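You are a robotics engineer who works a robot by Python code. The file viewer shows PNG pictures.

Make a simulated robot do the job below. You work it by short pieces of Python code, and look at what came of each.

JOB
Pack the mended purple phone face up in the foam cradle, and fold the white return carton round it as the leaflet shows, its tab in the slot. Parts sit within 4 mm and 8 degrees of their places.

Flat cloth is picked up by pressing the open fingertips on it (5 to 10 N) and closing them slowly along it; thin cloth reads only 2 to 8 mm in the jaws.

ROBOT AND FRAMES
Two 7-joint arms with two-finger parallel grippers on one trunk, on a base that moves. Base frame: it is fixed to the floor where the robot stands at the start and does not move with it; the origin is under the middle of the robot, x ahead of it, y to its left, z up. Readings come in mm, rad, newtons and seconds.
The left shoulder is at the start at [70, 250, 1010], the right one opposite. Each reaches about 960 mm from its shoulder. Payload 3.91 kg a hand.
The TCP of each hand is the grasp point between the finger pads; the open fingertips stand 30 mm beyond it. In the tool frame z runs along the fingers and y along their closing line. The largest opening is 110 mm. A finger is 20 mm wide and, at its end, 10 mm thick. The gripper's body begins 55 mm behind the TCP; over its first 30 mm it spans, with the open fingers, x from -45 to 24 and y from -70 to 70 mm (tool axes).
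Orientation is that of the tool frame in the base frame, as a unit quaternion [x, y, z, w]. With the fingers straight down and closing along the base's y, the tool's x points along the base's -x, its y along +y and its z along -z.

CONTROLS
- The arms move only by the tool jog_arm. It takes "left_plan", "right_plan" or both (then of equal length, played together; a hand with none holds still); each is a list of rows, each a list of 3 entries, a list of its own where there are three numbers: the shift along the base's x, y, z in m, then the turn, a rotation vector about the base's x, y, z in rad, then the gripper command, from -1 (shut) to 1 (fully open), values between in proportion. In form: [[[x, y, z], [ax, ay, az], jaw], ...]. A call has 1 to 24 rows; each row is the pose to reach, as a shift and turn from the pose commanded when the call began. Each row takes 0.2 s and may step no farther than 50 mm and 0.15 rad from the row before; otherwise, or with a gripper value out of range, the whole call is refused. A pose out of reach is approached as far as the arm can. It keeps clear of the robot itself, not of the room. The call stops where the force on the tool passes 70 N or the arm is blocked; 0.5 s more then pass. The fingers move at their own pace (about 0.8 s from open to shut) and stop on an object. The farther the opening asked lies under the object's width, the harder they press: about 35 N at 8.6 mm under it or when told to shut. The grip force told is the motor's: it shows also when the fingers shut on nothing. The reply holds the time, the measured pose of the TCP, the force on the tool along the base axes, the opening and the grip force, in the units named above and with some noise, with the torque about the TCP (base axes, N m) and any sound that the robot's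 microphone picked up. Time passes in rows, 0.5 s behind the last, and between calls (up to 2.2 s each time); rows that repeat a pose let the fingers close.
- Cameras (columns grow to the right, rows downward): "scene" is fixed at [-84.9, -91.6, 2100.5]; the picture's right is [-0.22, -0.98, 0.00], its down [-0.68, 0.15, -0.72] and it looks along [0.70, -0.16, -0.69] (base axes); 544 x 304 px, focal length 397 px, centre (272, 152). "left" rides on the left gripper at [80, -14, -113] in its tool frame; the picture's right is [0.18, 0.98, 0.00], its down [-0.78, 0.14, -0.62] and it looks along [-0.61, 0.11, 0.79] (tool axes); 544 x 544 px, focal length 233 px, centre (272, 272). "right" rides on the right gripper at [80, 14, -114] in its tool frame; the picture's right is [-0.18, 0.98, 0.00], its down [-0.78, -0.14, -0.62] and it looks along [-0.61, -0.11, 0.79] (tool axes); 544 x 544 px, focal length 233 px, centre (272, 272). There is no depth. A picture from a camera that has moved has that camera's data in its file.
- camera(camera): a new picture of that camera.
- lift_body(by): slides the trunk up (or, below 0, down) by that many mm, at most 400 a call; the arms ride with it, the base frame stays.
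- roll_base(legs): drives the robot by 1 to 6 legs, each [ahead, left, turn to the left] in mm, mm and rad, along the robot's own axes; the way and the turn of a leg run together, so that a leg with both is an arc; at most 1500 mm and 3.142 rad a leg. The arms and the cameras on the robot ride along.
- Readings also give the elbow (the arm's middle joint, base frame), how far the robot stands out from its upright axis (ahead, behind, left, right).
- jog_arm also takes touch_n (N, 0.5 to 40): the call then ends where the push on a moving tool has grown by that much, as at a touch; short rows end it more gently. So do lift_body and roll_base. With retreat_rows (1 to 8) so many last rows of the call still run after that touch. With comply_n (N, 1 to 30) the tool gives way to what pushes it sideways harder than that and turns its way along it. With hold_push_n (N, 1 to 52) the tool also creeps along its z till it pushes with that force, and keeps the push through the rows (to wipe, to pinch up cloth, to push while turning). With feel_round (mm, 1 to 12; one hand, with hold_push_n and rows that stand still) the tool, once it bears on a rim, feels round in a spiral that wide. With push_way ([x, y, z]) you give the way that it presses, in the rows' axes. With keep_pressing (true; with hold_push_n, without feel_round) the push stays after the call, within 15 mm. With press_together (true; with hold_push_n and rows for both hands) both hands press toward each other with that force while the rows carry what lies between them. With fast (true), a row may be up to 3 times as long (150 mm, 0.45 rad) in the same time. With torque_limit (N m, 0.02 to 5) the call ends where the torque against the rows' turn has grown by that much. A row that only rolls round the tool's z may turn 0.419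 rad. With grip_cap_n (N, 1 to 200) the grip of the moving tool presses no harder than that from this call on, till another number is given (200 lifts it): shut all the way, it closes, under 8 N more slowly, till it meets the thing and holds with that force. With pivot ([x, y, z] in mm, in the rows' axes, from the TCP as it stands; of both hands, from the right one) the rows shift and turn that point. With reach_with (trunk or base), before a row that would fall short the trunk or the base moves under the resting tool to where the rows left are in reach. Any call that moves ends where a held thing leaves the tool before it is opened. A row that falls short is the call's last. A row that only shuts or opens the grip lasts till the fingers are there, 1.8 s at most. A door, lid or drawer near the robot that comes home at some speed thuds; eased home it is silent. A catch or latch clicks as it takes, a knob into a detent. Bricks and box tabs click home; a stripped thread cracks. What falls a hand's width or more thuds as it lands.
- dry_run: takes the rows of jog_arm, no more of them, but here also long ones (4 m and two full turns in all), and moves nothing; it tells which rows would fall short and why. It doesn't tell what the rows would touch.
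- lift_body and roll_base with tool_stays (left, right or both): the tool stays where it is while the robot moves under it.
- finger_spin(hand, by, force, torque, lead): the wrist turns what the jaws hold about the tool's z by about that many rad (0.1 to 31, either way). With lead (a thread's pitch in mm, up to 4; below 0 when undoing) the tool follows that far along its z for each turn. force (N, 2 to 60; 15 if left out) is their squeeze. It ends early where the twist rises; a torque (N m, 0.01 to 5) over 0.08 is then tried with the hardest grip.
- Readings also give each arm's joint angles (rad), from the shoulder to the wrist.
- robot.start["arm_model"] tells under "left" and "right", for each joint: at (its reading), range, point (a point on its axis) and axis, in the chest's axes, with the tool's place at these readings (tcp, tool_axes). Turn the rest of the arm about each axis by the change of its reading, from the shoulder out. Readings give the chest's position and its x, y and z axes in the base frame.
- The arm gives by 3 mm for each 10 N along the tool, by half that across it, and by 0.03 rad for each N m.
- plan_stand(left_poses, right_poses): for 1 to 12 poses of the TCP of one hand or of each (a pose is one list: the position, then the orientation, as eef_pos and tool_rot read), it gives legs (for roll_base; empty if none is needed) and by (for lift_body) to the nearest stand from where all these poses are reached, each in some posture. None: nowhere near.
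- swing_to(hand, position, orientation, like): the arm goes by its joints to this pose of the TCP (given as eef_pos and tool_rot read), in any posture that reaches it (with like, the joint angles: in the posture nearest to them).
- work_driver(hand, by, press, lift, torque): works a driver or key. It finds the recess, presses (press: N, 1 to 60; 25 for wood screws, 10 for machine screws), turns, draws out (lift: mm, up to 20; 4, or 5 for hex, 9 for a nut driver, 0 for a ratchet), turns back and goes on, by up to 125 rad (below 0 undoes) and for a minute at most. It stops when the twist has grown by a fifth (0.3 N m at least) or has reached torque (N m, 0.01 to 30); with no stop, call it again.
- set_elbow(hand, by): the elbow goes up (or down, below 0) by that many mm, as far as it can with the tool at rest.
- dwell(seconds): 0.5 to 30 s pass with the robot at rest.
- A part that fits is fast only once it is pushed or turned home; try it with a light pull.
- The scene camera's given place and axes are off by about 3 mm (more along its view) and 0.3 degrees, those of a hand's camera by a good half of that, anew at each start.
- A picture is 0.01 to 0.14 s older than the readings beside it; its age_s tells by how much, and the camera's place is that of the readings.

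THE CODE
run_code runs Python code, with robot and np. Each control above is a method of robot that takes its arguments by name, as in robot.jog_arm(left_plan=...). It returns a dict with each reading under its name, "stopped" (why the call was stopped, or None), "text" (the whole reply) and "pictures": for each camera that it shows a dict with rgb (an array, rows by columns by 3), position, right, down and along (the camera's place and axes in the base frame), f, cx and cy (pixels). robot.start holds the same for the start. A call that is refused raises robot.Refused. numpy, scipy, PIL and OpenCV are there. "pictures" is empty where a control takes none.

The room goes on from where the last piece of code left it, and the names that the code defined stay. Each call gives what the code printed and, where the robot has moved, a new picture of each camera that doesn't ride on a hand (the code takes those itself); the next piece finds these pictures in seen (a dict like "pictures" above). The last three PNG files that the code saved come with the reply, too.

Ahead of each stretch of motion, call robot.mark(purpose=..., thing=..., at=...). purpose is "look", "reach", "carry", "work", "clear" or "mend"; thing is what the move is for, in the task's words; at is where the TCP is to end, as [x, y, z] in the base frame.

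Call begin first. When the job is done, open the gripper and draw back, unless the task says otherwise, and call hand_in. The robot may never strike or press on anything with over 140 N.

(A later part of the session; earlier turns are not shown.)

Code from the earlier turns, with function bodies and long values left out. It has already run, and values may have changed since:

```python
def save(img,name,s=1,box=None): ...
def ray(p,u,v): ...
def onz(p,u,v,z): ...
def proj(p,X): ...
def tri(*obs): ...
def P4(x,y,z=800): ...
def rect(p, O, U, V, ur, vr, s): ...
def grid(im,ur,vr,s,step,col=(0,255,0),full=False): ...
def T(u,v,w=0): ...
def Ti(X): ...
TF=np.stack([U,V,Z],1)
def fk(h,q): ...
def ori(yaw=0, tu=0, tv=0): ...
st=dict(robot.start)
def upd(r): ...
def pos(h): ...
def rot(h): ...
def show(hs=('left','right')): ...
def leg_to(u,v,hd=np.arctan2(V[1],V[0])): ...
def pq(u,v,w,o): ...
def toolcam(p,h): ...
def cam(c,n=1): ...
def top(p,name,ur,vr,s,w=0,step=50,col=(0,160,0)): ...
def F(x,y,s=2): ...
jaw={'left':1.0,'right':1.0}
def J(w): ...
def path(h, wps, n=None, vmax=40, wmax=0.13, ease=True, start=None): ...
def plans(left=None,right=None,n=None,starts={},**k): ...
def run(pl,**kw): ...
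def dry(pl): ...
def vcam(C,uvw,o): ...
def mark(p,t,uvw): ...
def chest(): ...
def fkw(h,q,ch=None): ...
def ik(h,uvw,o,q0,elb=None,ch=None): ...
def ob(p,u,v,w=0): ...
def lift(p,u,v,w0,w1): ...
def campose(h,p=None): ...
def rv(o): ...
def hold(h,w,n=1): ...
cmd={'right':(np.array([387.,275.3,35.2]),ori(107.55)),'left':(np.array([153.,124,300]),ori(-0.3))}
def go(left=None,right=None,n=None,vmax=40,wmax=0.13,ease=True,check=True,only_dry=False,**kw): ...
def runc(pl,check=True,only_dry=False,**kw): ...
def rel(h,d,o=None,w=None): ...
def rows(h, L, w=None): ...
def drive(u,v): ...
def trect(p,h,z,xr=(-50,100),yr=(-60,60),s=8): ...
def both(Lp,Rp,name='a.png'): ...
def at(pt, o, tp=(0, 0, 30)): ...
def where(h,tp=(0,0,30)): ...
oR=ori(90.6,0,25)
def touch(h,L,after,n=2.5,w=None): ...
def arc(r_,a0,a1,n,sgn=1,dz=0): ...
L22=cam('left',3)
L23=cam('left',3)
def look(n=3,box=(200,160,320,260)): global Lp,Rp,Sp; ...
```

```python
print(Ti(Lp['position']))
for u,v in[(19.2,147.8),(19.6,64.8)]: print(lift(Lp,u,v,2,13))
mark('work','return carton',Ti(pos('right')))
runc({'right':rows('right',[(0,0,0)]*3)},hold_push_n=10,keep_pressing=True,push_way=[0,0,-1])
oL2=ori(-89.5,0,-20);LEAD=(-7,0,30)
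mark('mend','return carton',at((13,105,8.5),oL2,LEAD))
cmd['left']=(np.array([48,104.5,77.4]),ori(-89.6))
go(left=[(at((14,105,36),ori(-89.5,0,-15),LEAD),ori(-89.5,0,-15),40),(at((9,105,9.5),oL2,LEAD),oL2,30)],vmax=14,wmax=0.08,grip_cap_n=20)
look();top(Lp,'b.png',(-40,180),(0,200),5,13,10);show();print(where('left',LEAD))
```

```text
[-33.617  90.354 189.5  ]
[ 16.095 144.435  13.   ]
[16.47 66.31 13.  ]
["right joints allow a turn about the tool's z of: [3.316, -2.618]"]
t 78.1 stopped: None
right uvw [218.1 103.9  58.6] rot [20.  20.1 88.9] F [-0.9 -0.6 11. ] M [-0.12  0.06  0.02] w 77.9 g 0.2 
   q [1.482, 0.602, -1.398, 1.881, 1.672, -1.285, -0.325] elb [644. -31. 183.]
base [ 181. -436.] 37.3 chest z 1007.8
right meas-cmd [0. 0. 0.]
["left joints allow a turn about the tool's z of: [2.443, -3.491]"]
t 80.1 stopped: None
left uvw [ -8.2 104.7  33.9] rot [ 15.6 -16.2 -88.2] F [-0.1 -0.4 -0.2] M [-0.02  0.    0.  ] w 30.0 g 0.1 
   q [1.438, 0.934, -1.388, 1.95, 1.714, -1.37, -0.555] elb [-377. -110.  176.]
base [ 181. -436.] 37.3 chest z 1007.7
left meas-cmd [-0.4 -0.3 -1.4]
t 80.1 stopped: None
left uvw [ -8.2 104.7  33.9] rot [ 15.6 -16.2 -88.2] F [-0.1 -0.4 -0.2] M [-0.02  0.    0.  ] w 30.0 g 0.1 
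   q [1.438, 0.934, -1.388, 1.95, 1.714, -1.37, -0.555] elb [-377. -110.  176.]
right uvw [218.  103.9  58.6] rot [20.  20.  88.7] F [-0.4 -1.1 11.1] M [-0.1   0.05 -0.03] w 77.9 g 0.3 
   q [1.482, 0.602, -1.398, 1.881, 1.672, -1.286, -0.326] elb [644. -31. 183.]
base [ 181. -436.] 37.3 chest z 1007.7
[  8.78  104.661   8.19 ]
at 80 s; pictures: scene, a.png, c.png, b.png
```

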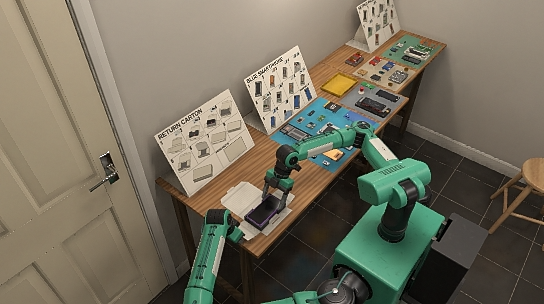

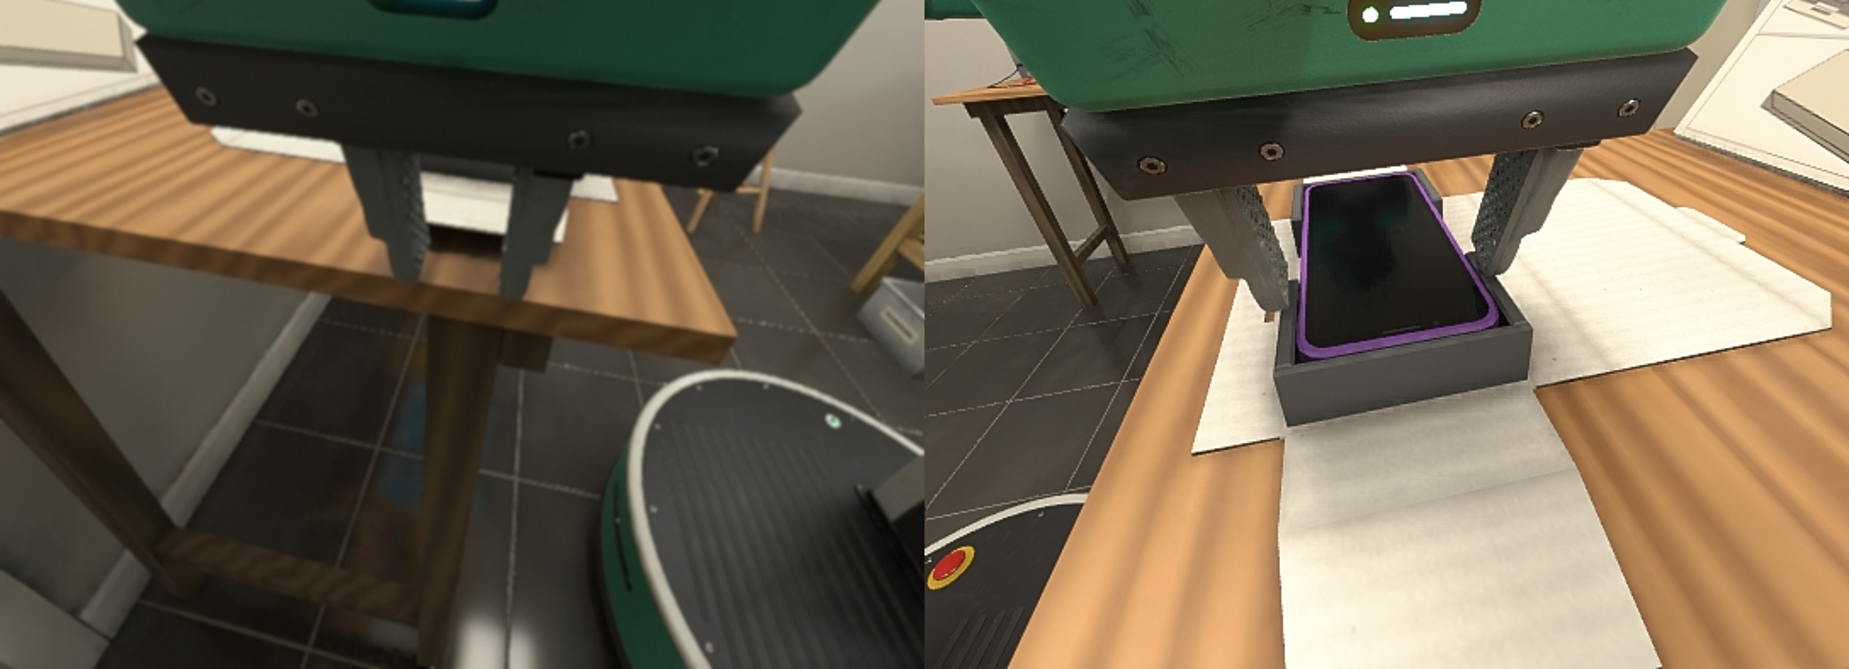

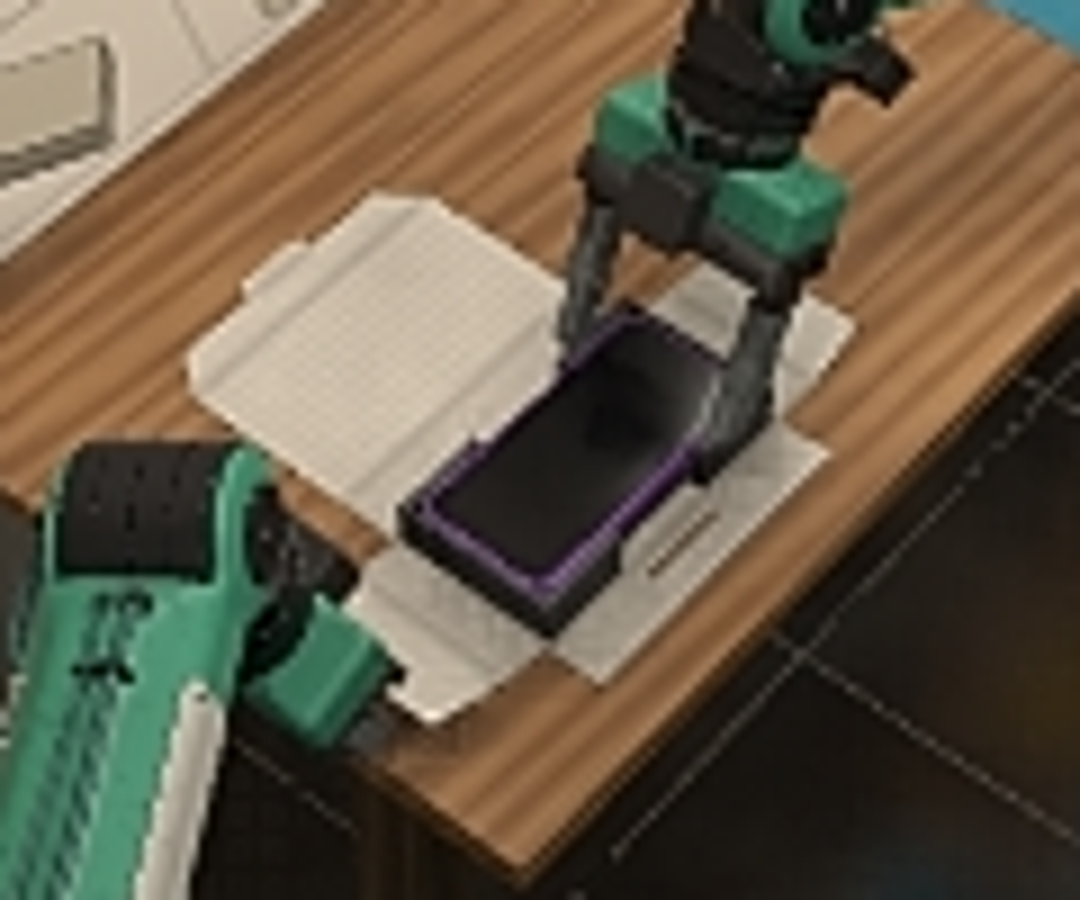

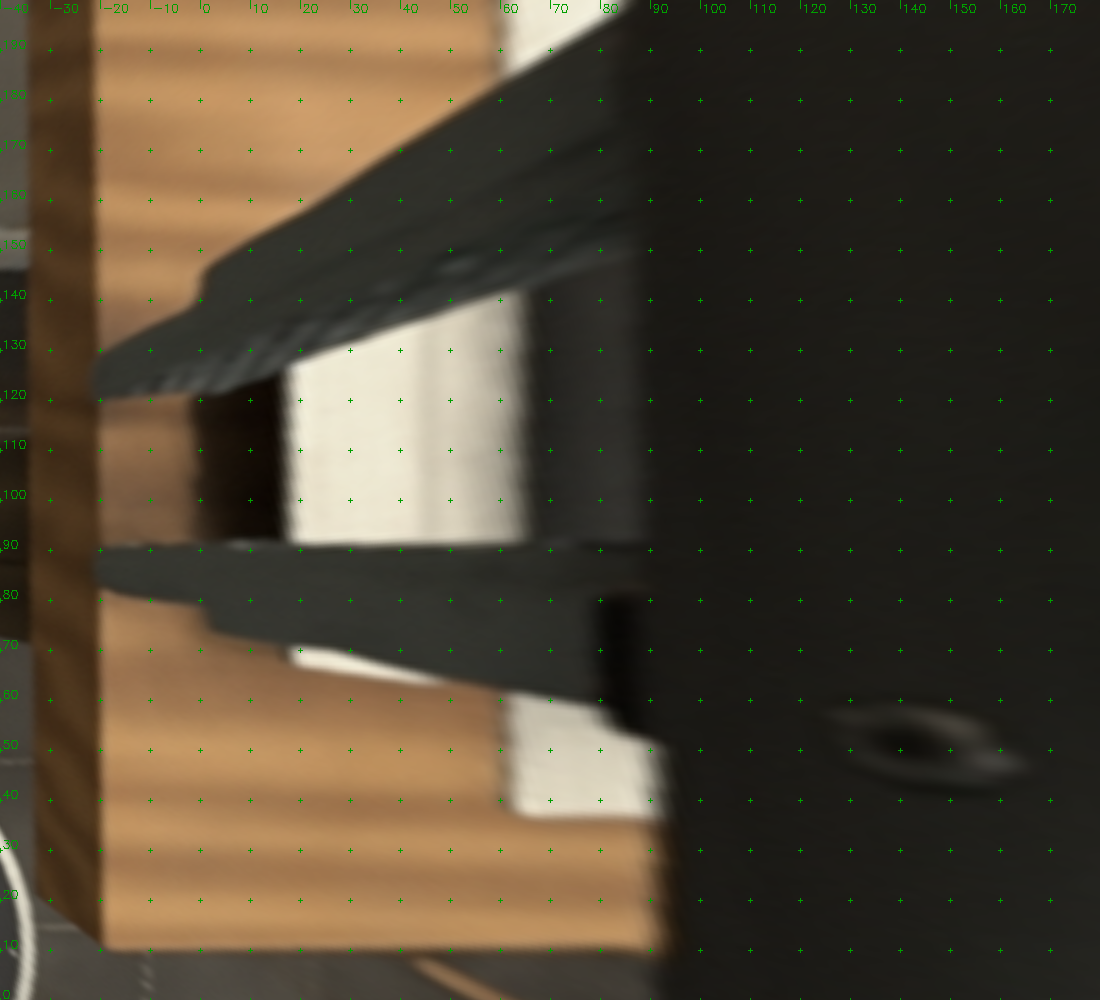

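```python
def ptrows(h,pts,tp,w=None):
    # pts: list of (uvw of tool point[, Rotation[, width]]); one row each
    out=[];p0,r0=cmd[h];j=jaw[h] if w is None else J(w);o=r0
    for x in pts:
        if np.ndim(x[0])==0: x=(x,)
        if len(x)>1 and x[1] is not None: o=x[1]
        if len(x)>2 and x[2] is not None: j=J(x[2])
        out.append([[float(a) for a in TF@(at(x[0],o,tp)-p0)/1000],[float(a) for a in (o*r0.inv()).as_rotvec()],j])
    return out
def endp(r_,t): return (83.2-r_*np.cos(np.radians(t))+1.4,105,2+r_*np.sin(np.radians(t))-3.8)
pts=[(14,105,9.6),(18.3,105,9.6),endp(66.3,13),endp(65.7,20),endp(65,28),endp(64,37),endp(63,46),(50,105,45),(61,105,43),(72,105,41),(80,105,40)]
mark('work','return carton',at((112,105,33),oL2,LEAD))
runc({'left':ptrows('left',pts,LEAD)})
look();show(('right',));print(where('left',LEAD))
```

```text
["left joints allow a turn about the tool's z of: [2.618, -3.491]"]
t 82.7 stopped: None
left uvw [ 62.2 105.7  66.1] rot [ 15.5 -16.1 -88.4] F [-0.6  0.4  1.1] M [-0.    0.01 -0.01] w 30.0 g 0.0 
   q [1.527, 0.771, -1.4, 1.929, 1.73, -1.391, -0.4] elb [-329.  -59.  193.]
base [ 181. -436.] 37.3 chest z 1002.6
left meas-cmd [-1.   0.8  0.3]
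t 82.7 stopped: None
right uvw [218.  103.8  58.6] rot [20.  20.  88.7] F [ 1.6  1.2 11. ] M [-0.1  -0.03  0.  ] w 77.9 g 0.1 
   q [1.491, 0.6, -1.391, 1.881, 1.679, -1.293, -0.321] elb [642. -26. 180.]
base [ 181. -436.] 37.3 chest z 1002.6
[ 79.079 105.681  40.358]
at 83 s; pictures: scene, a.png, c.png
```

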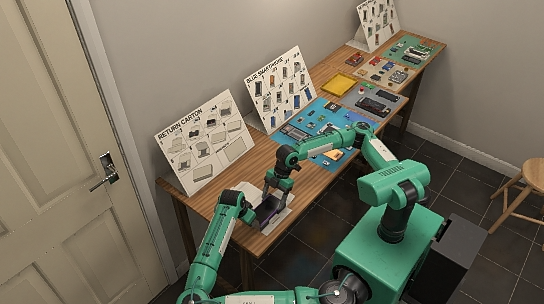

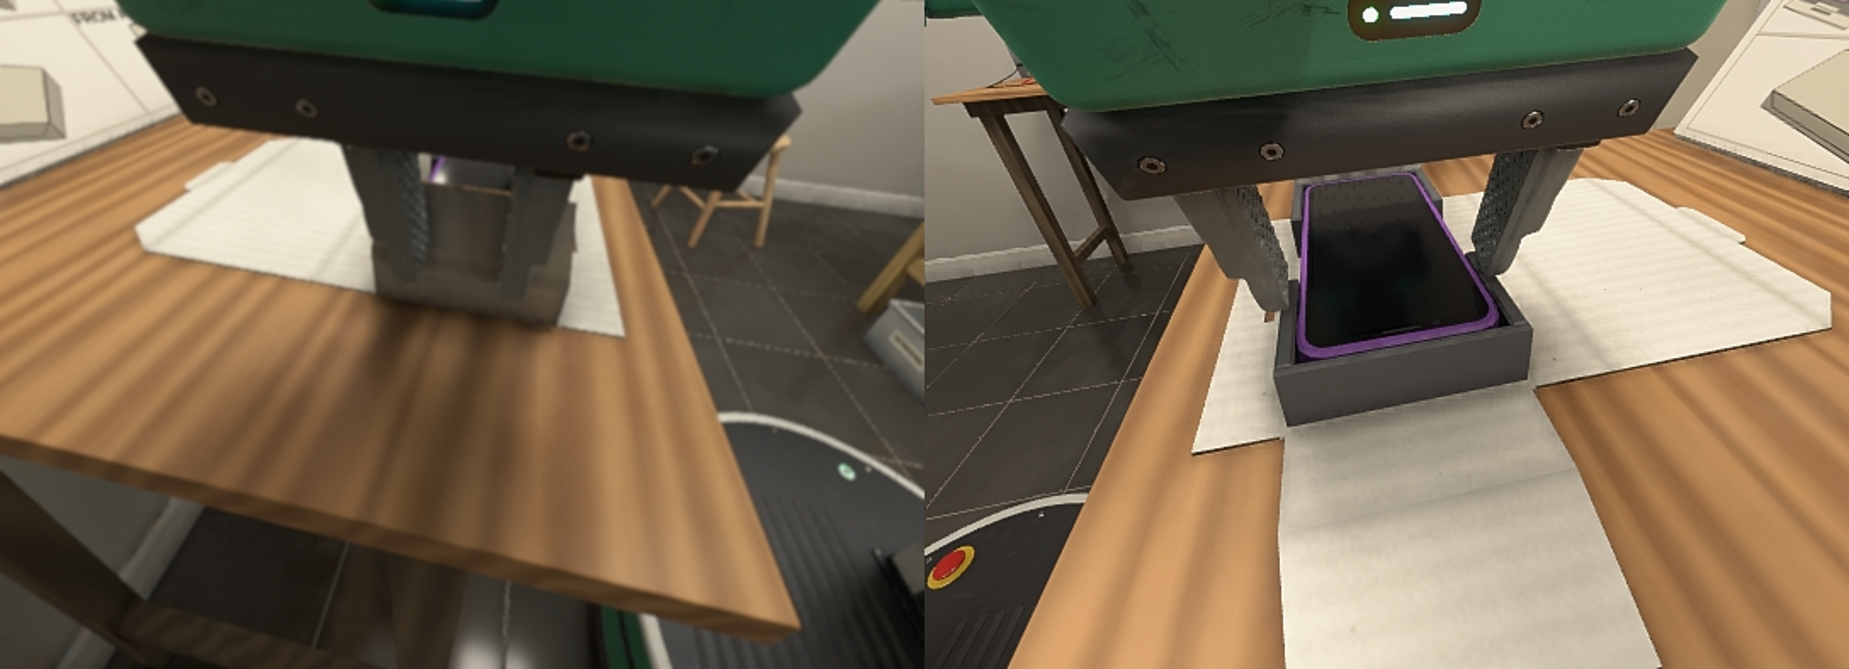

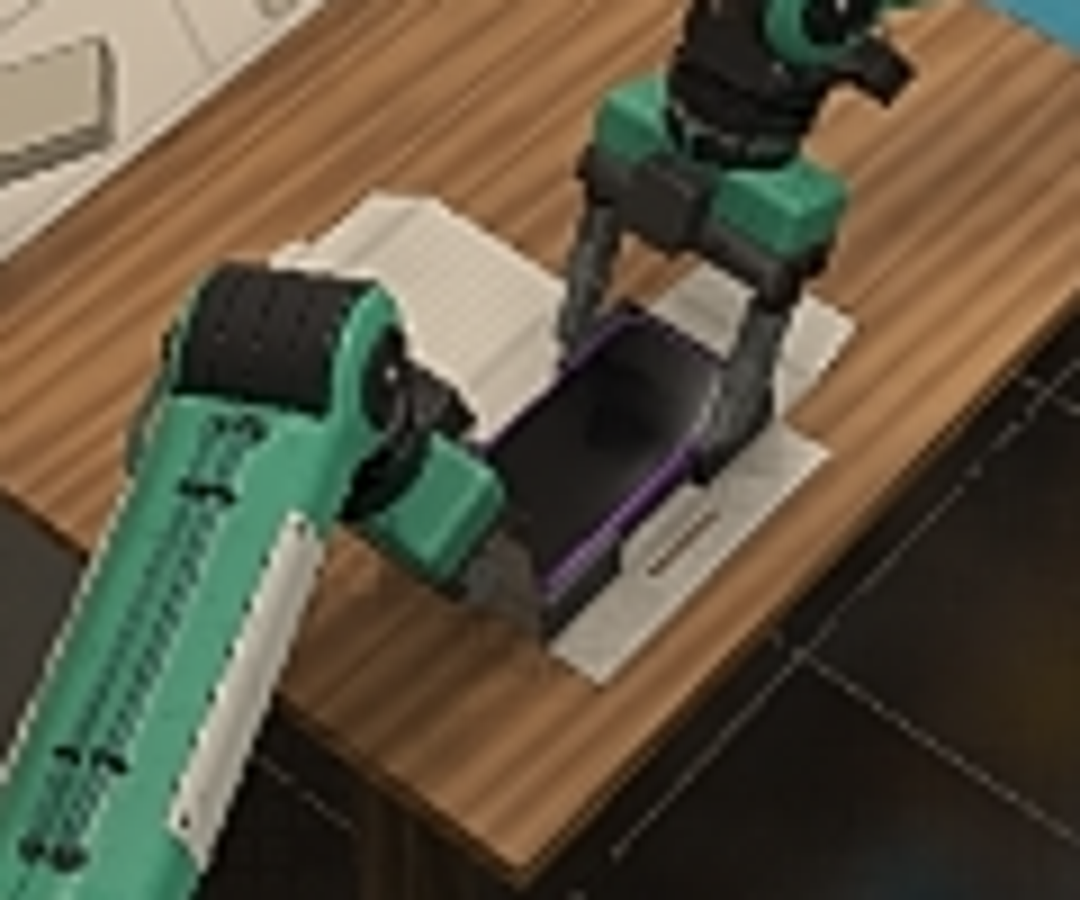

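```python
mark('reach','return carton',(310,102.5,30))
cmd['right']=(np.array([218,103.9,56.5]),oR)
go(right=[((228,103.8,72),ori(90.4,0,22),80),((285,103,62),ori(90,0,6),92),((310,102.5,39),ori(90),92)],vmax=18,wmax=0.08)
look();top(Rp,'b.png',(200,400),(20,190),6,2,10);show();print(campose('right',Rp)[0],Ti(Rp['position']))
```

```text
["right joints allow a turn about the tool's z of: [3.316, -2.618]"]
t 84.9 stopped: None
right uvw [311.8 104.8  35.2] rot [ 0.5  0.4 89.9] F [ 0.6  0.4 -0.9] M [-0.01 -0.    0.  ] w 90.7 g 0.1 
   q [1.6, 0.642, -1.541, 1.897, 1.606, -1.599, -0.319] elb [657. -37. 215.]
base [ 181. -436.] 37.3 chest z 1004.3
right meas-cmd [ 1.8  2.3 -3.8]
t 84.9 stopped: None
left uvw [ 62.  105.6  66.1] rot [ 15.5 -16.1 -88.4] F [-0.1 -0.5  0.9] M [-0.01  0.04  0.01] w 30.0 g 0.1 
   q [1.525, 0.771, -1.4, 1.93, 1.73, -1.388, -0.4] elb [-331.  -63.  190.]
right uvw [311.8 104.8  35.2] rot [ 0.5  0.4 89.9] F [ 0.6  0.4 -0.9] M [-0.01 -0.    0.  ] w 90.7 g 0.1 
   q [1.6, 0.642, -1.541, 1.897, 1.606, -1.599, -0.319] elb [657. -37. 215.]
base [ 181. -436.] 37.3 chest z 1004.3
[310.605 103.377  37.223] [391.757  88.76  150.7  ]
at 85 s; pictures: scene, a.png, c.png, b.png
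```

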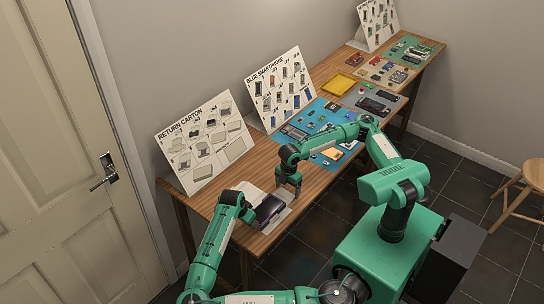

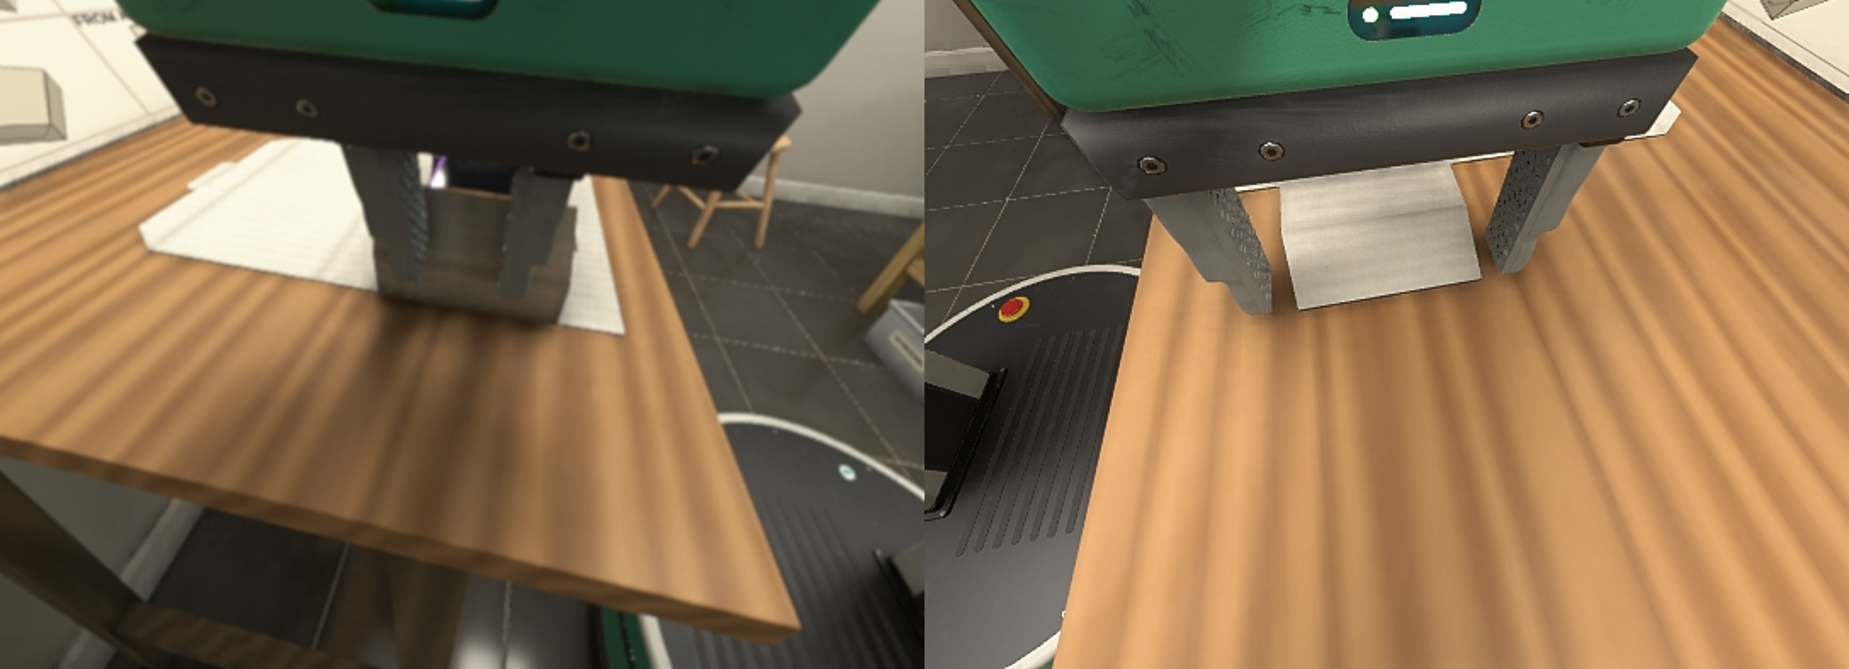

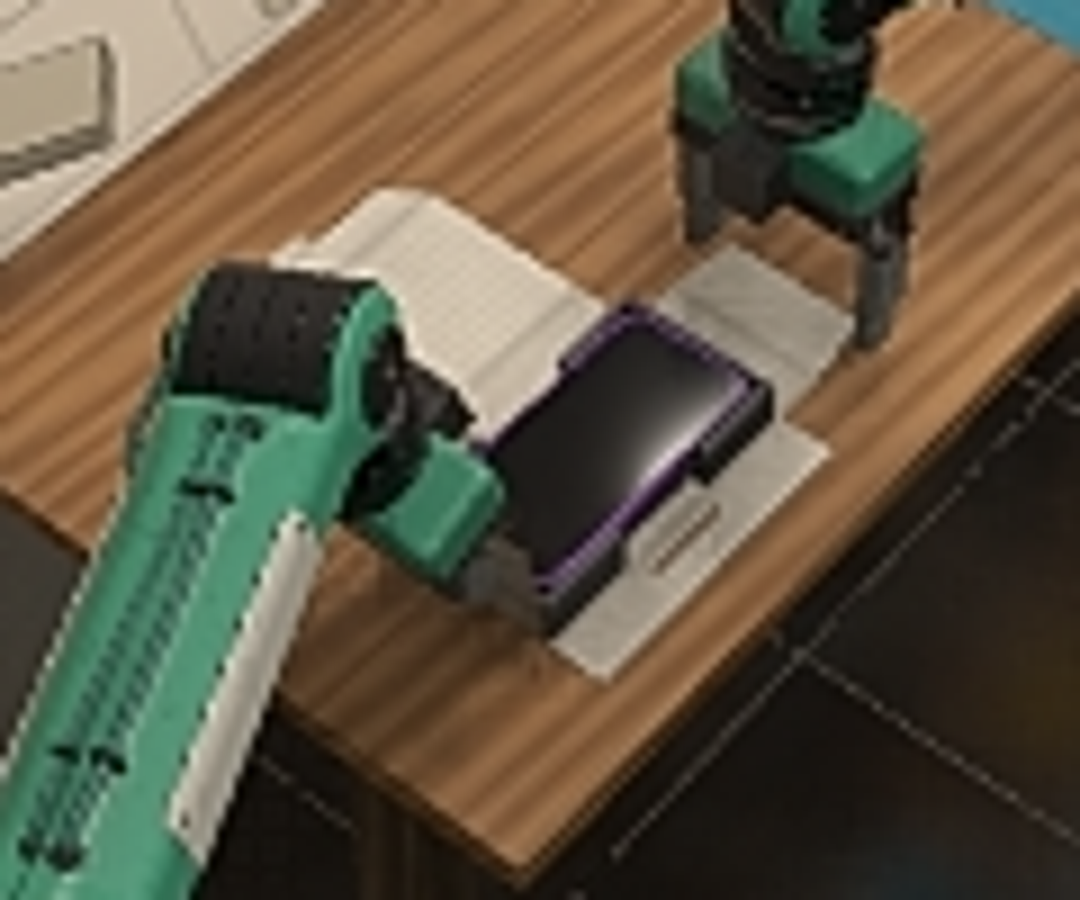

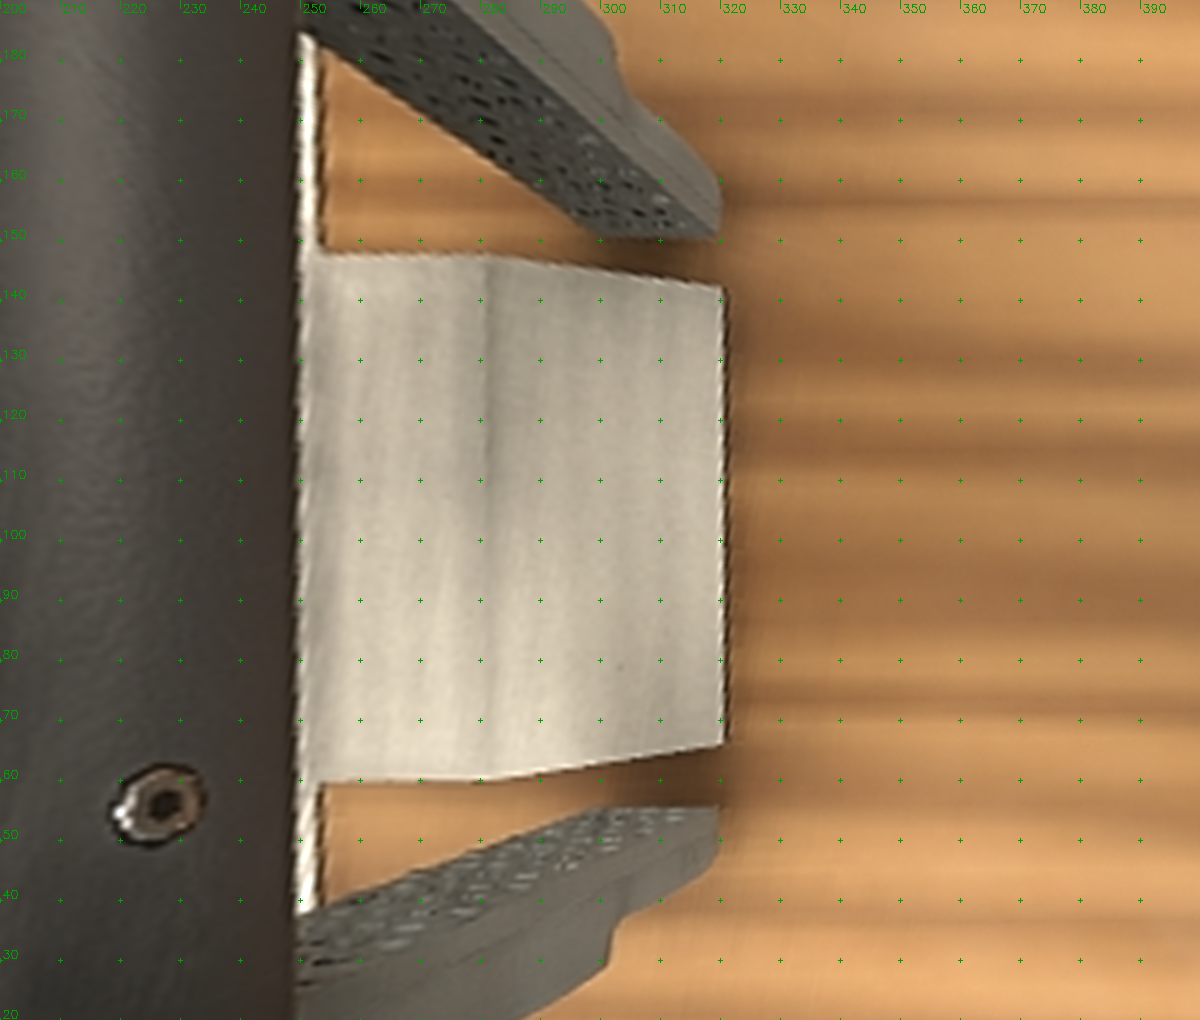

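```python
touch('right',[(2.5,1.3,-z) for z in (1.5,3,4,5,6,7,8,9,10)],[(0,0,-1.8)])
runc({'right':rows('right',[((0,0,0),None,68)])},grip_cap_n=7)
Rq=cam('right',3);top(Rq,'b.png',(200,400),(20,190),6,2,10)
if 77<st['right_grip_width']<83:
    mark('work','return carton',cmd['right'][0]+[-15,0,39])
    runc({'right':rows('right',arc(54,0,8,2,-1,0.8)+[np.array(a)+arc(54,0,8,1,-1,0.8)[0] for a in arc(54,8,32,4,-1,0)])})
    Rp=cam('right',3);top(Rp,'c.png',(200,400),(20,190),6,2,10)
```

```text
["right joints allow a turn about the tool's z of: [3.316, -2.618]", 'a touch in row 9; it went on from row 10']
t 87.5 stopped: None
right uvw [315.  103.7  29.6] rot [ 0.4  0.4 90. ] F [0.8 2.4 5. ] M [-0.12 -0.09  0.05] w 90.3 g 0.0 
   q [1.59, 0.649, -1.545, 1.901, 1.595, -1.592, -0.326] elb [661. -38. 214.]
base [ 181. -436.] 37.3 chest z 1004.2
tip [314.7 103.7  -0.4]
["right joints allow a turn about the tool's z of: [3.316, -2.618]"]
t 88.7 stopped: None
right uvw [313.6 103.2  29.7] rot [ 0.  0. 90.] F [ 2.4 -0.6  5. ] M [ 0.05 -0.1   0.01] w 79.9 g 5.2 
   q [1.592, 0.644, -1.546, 1.897, 1.595, -1.599, -0.323] elb [656. -37. 212.]
base [ 181. -436.] 37.3 chest z 1004.1
right meas-cmd [-1.3 -0.2  1.6]
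["right joints allow a turn about the tool's z of: [3.316, -2.618]", 'stopped in row 6 (right hand): the held thing left the tool; the commanded pose is now the measured one']
t 90.5 stopped: stopped in row 6 (right hand): the held thing left the tool; the commanded pose is now the measured one
right uvw [304.2 102.8  57.7] rot [ 0.   0.1 90. ] F [ 0.2 -0.1  0.7] M [ 0.02 -0.    0.01] w 69.4 g 0.0 
   q [1.625, 0.62, -1.515, 1.881, 1.639, -1.637, -0.311] elb [650. -33. 221.]
base [ 181. -436.] 37.3 chest z 1004.1
right meas-cmd [0. 0. 0.]
at 90 s; pictures: scene, b.png, c.png
```

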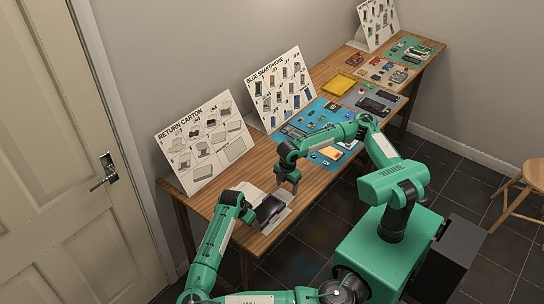

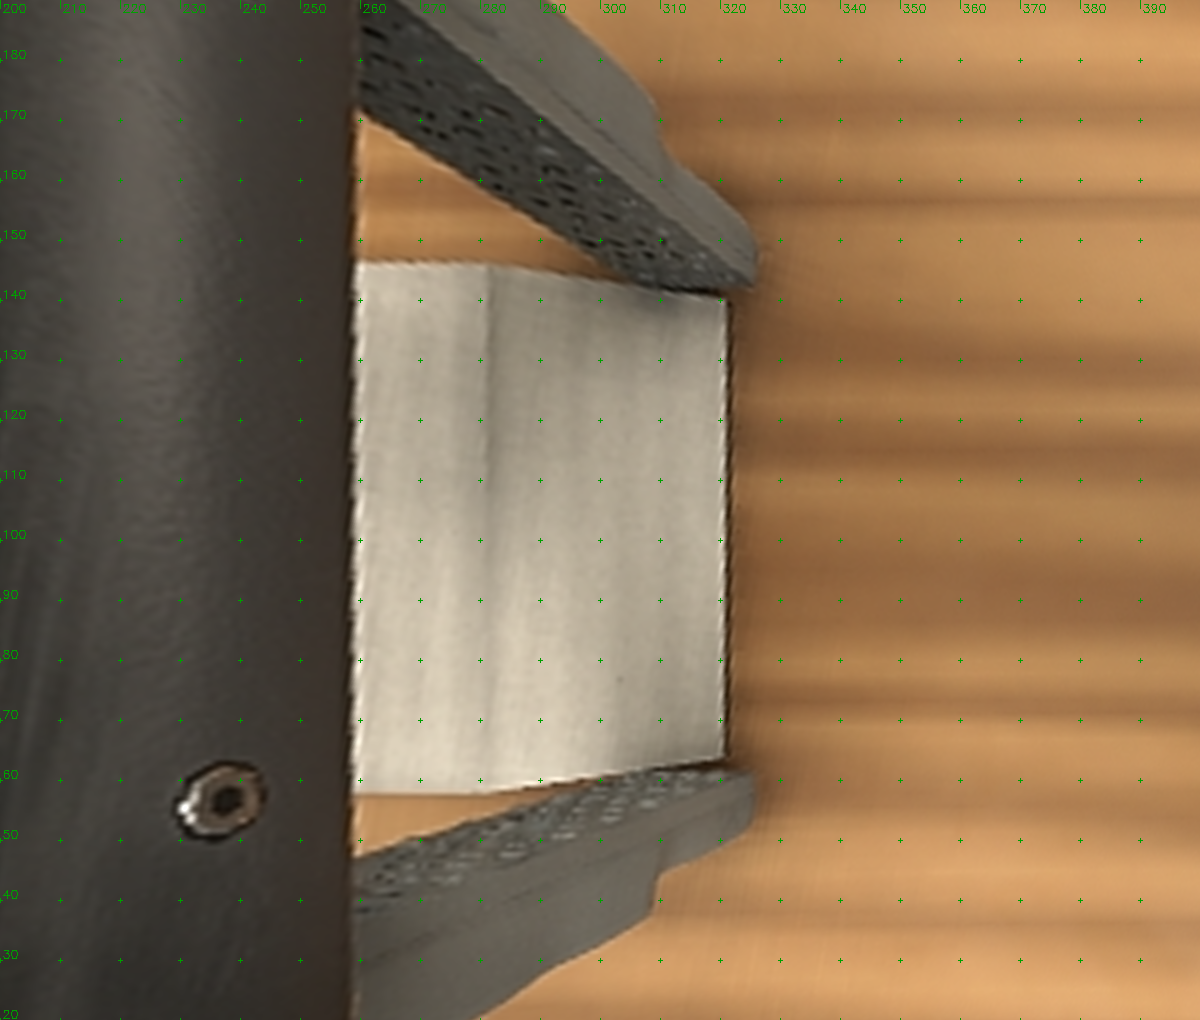

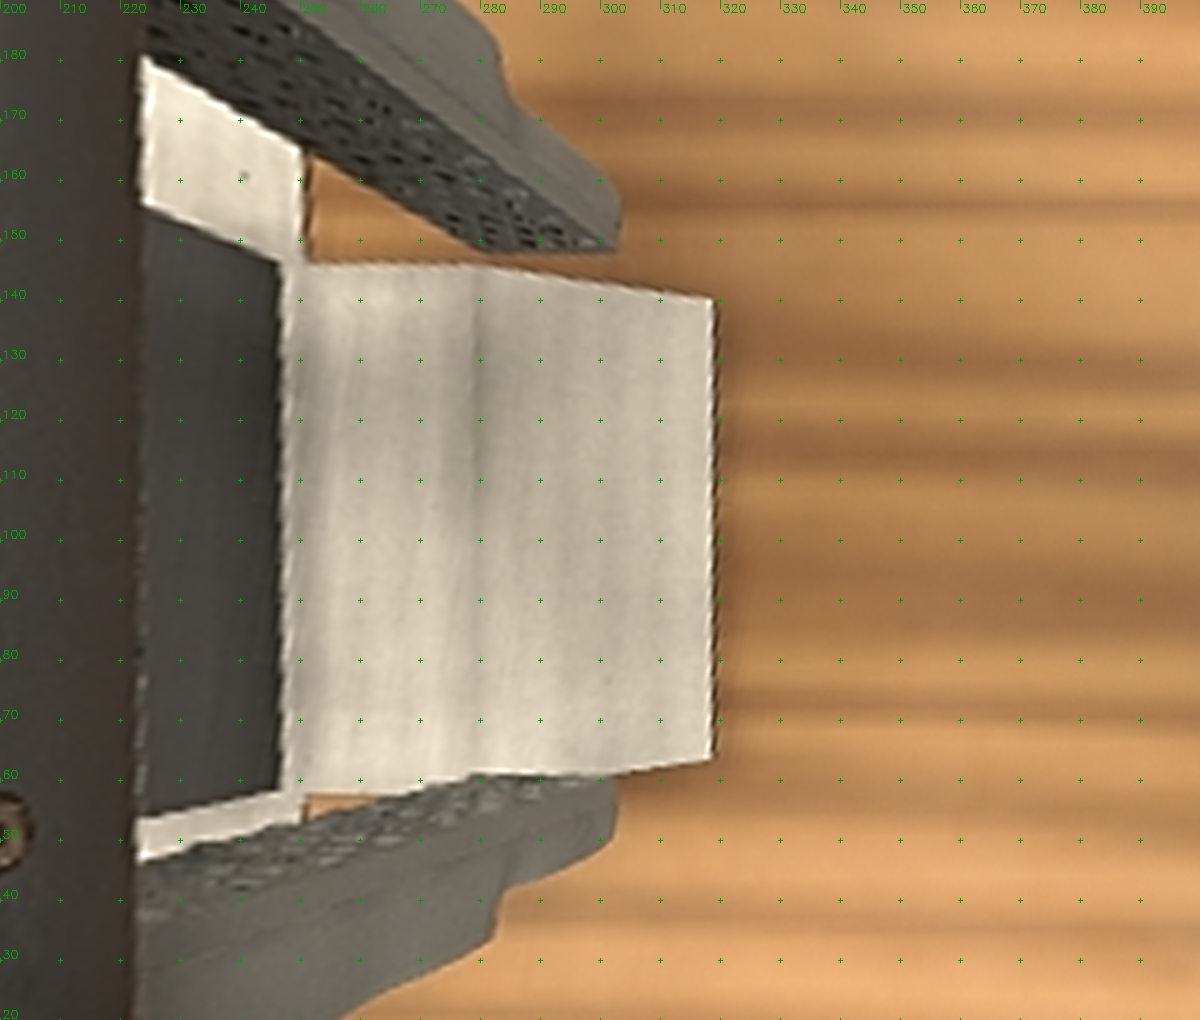

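```python
oL3=ori(-90,0,-25);TRAIL=(11,0,30)
mark('mend','return carton',at((128,104,26),oL3,TRAIL))
runc({'left':rows('left',[((-3,0,0),None,98)])})
Lp=cam('left',3);Ls=Lp
cmd['right']=(np.array([304.3,102.8,57.7]),ori(90))
go(left=[(at((100,104.3,35),ori(-90,0,-23),TRAIL),ori(-90,0,-23),98),(at((128,104,30.5),oL3,TRAIL),oL3,77)],right=[((311,103.3,35.5),None,90)],n=6)
look();top(Lp,'b.png',(20,260),(20,190),5,26,10);print(where('left',TRAIL))
```

```text
["left joints allow a turn about the tool's z of: [2.618, -3.491]"]
t 91.5 stopped: None
left uvw [ 59.  106.1  64.8] rot [ 15.5 -16.1 -88.4] F [-0.3 -0.4  0.5] M [-0.01 -0.    0.  ] w 98.5 g 0.1 
   q [1.524, 0.778, -1.398, 1.929, 1.731, -1.391, -0.407] elb [-332.  -64.  193.]
base [ 181. -436.] 37.3 chest z 1004.1
left meas-cmd [-1.1  1.2 -1. ]
["left joints allow a turn about the tool's z of: [2.618, -3.316]", "right joints allow a turn about the tool's z of: [3.316, -2.618]"]
t 93.2 stopped: None
left uvw [124.4 105.   61.6] rot [ 19.6 -20.1 -88.3] F [-0.  -0.5  1. ] M [-0.02  0.03 -0.02] w 77.3 g 0.1 
   q [1.485, 0.663, -1.377, 1.904, 1.698, -1.307, -0.335] elb [-299.  -33.  179.]
right uvw [311.8 105.5  35.2] rot [-0.3  0.2 90.1] F [-0.1 -0.7  0. ] M [ 0.01  0.   -0.01] w 88.4 g 0.0 
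   q [1.592, 0.637, -1.531, 1.888, 1.606, -1.614, -0.325] elb [656. -35. 210.]
base [ 181. -436.] 37.3 chest z 1004.1
left meas-cmd [-0.9  1.  -0.7]
right meas-cmd [ 0.8  2.2 -0.3]
[127.304 104.813  29.78 ]
at 93 s; pictures: scene, a.png, c.png, b.png
```

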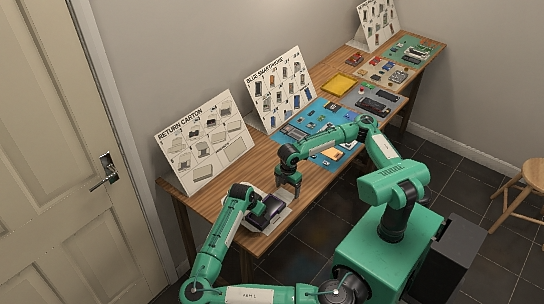

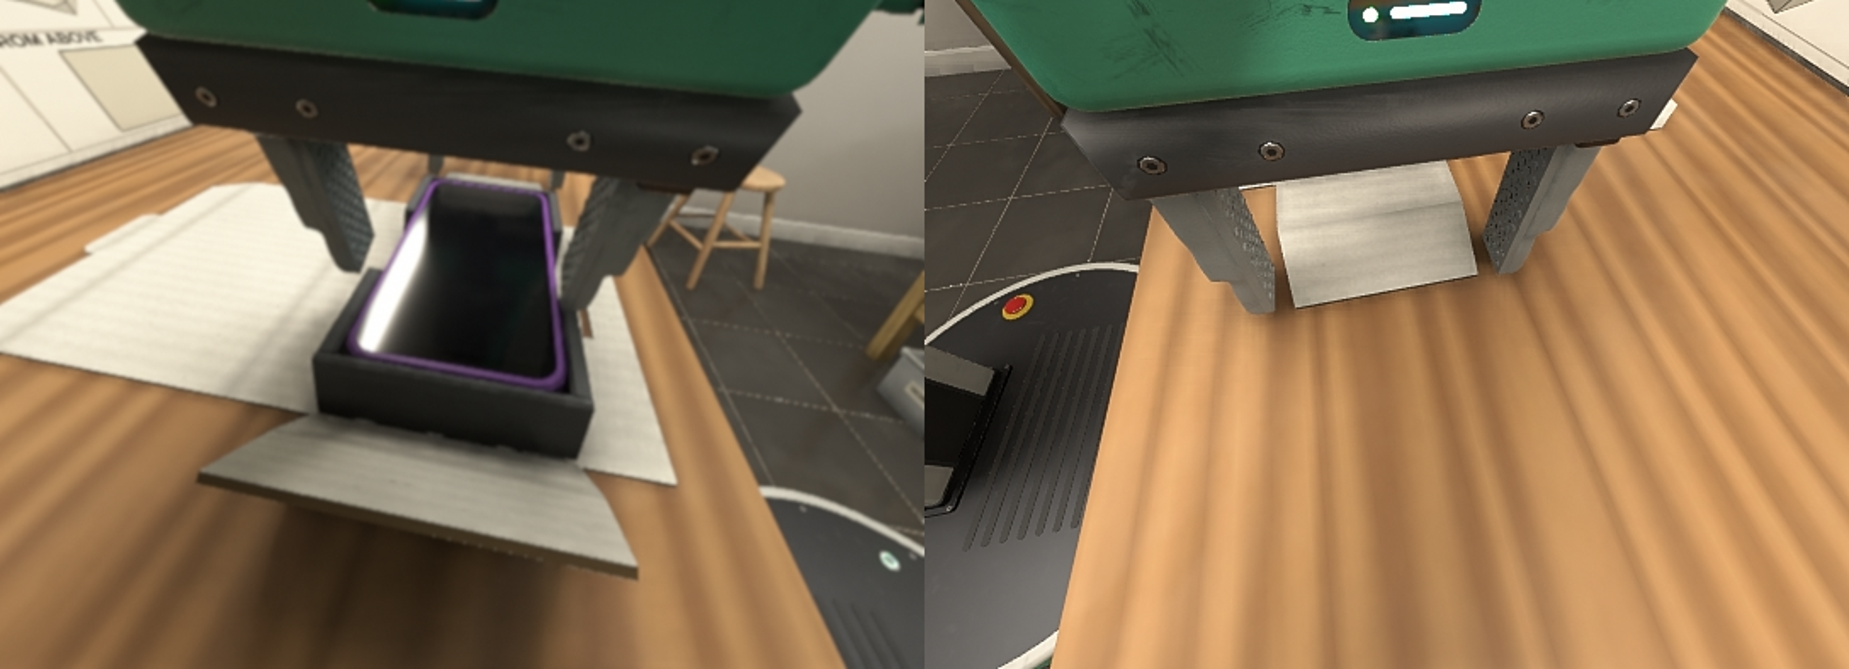

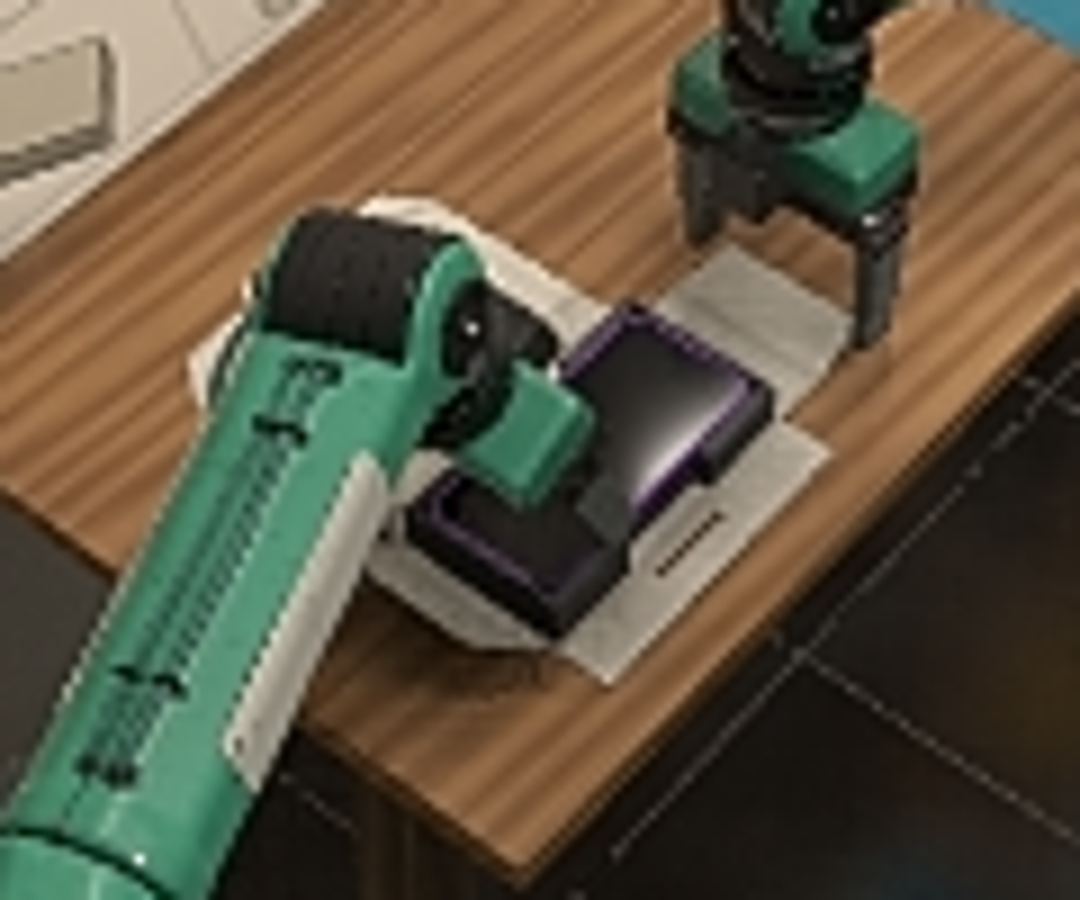

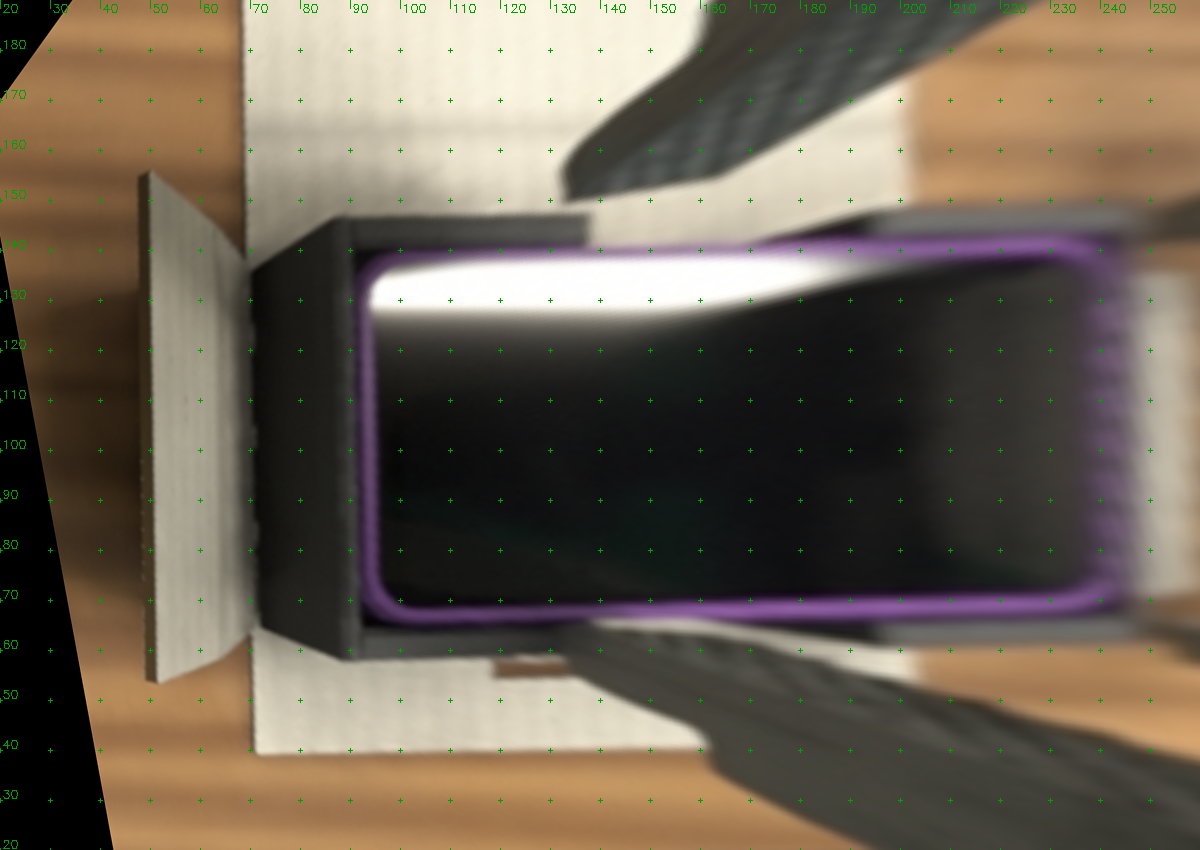

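```python
runc({'left':rows('left',[(0,-1.5,-2)]*3)},hold_push_n=10,keep_pressing=True,push_way=[0,0,-1])
show(('right',));dv=103.3-Ti(pos('right'))[1]
mark('mend','return carton',(311.5,103.3,30))
touch('right',[(0.3,dv*0.7,-z) for z in (2,4,5,6,7,8,9,10)],[(0,0,-2.2)])
runc({'right':rows('right',[((0,0,0),None,66)])},grip_cap_n=13)
Rq=cam('right',3);top(Rq,'b.png',(200,400),(20,190),6,2,10);show(('left',))
LEADR=(-7,0,30)
if 76<st['right_grip_width']<83:
    p0=where('right',LEADR);p0[2]=0.4;cmd['right']=(cmd['right'][0],ori(90))
    print(p0,cmd['right'][0])
    Hh=np.array([p0[0]-54.5,p0[1],1.8]);d0=np.array([54.5,-1.4])
    def rp(t): 
        c,s=np.cos(np.radians(t)),np.sin(np.radians(t));return Hh+[d0[0]*c-d0[1]*s,0,d0[0]*s+d0[1]*c]
    mark('work','return carton',at(rp(60),ori(90,0,-30),LEADR))
    runc({'right':ptrows('right',[(rp(t),ori(90,0,-g)) for t,g in [(3,2),(8,7),(14,13),(20,19),(26,24),(32,28),(38,30)]],LEADR)})
    look()
```

```text
["left joints allow a turn about the tool's z of: [2.618, -3.316]"]
t 94.1 stopped: None
left uvw [124.  104.3  59.2] rot [ 20.2 -20.1 -88.3] F [ 1.4  1.1 11.2] M [ 0.14 -0.07  0.02] w 77.4 g 0.6 
   q [1.475, 0.667, -1.377, 1.911, 1.688, -1.297, -0.335] elb [-296.  -36.  177.]
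base [ 181. -436.] 37.3 chest z 1002.9
left meas-cmd [0. 0. 0.]
t 94.1 stopped: None
right uvw [312.1 105.2  35.4] rot [-0.2  0.3 89.8] F [-0.3  0.9 -0.6] M [ 0.02 -0.   -0.01] w 88.4 g 0.1 
   q [1.592, 0.637, -1.531, 1.887, 1.606, -1.614, -0.325] elb [656. -35. 210.]
base [ 181. -436.] 37.3 chest z 1002.9
["right joints allow a turn about the tool's z of: [3.316, -2.618]", 'a touch in row 5; it went on from row 9']
t 96.1 stopped: None
right uvw [311.1 103.7  29.9] rot [ 0.2  0.1 89.8] F [0.5 0.8 4.8] M [ 0.24 -0.12 -0.02] w 91.4 g 0.7 
   q [1.581, 0.639, -1.536, 1.894, 1.59, -1.606, -0.321] elb [657. -36. 207.]
base [ 181. -436.] 37.3 chest z 1002.9
tip [311.  103.7  -0.1]
["right joints allow a turn about the tool's z of: [3.316, -2.618]"]
t 97.6 stopped: None
right uvw [311.1 103.4  29.9] rot [ 0.   0.  89.8] F [1.5 1.9 6.9] M [-0.11 -0.05  0.03] w 80.4 g 10.6 
   q [1.581, 0.639, -1.534, 1.895, 1.588, -1.607, -0.319] elb [657. -36. 207.]
base [ 181. -436.] 37.3 chest z 1002.8
right meas-cmd [ 0.1 -0.2  1.4]
t 97.6 stopped: None
left uvw [123.9 104.   59.2] rot [ 20.2 -20.1 -88.4] F [-0.1  0.2 11.1] M [ 0.08 -0.06 -0.11] w 77.4 g 0.1 
   q [1.475, 0.667, -1.375, 1.911, 1.688, -1.299, -0.339] elb [-300.  -36.  180.]
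base [ 181. -436.] 37.3 chest z 1002.8
[304.094 103.449   0.4  ] [310.988 103.595  28.46 ]
["right joints allow a turn about the tool's z of: [3.491, -2.793]", 'stopped in row 7 (right hand): the held thing left the tool; the commanded pose is now the measured one']
t 99.6 stopped: stopped in row 7 (right hand): the held thing left the tool; the commanded pose is now the measured one
right uvw [284.3 103.1  63.3] rot [-23.5 -23.3  87.8] F [-0.1 -1.2  0.1] M [ 0.03 -0.02  0.  ] w 67.7 g 0.1 
   q [1.869, 0.311, -1.862, 1.744, 1.714, -1.845, -0.216] elb [535.   2. 310.]
base [ 181. -436.] 37.3 chest z 1003.0
right meas-cmd [0. 0. 0.]
at 100 s; pictures: scene, b.png, a.png, c.png
```

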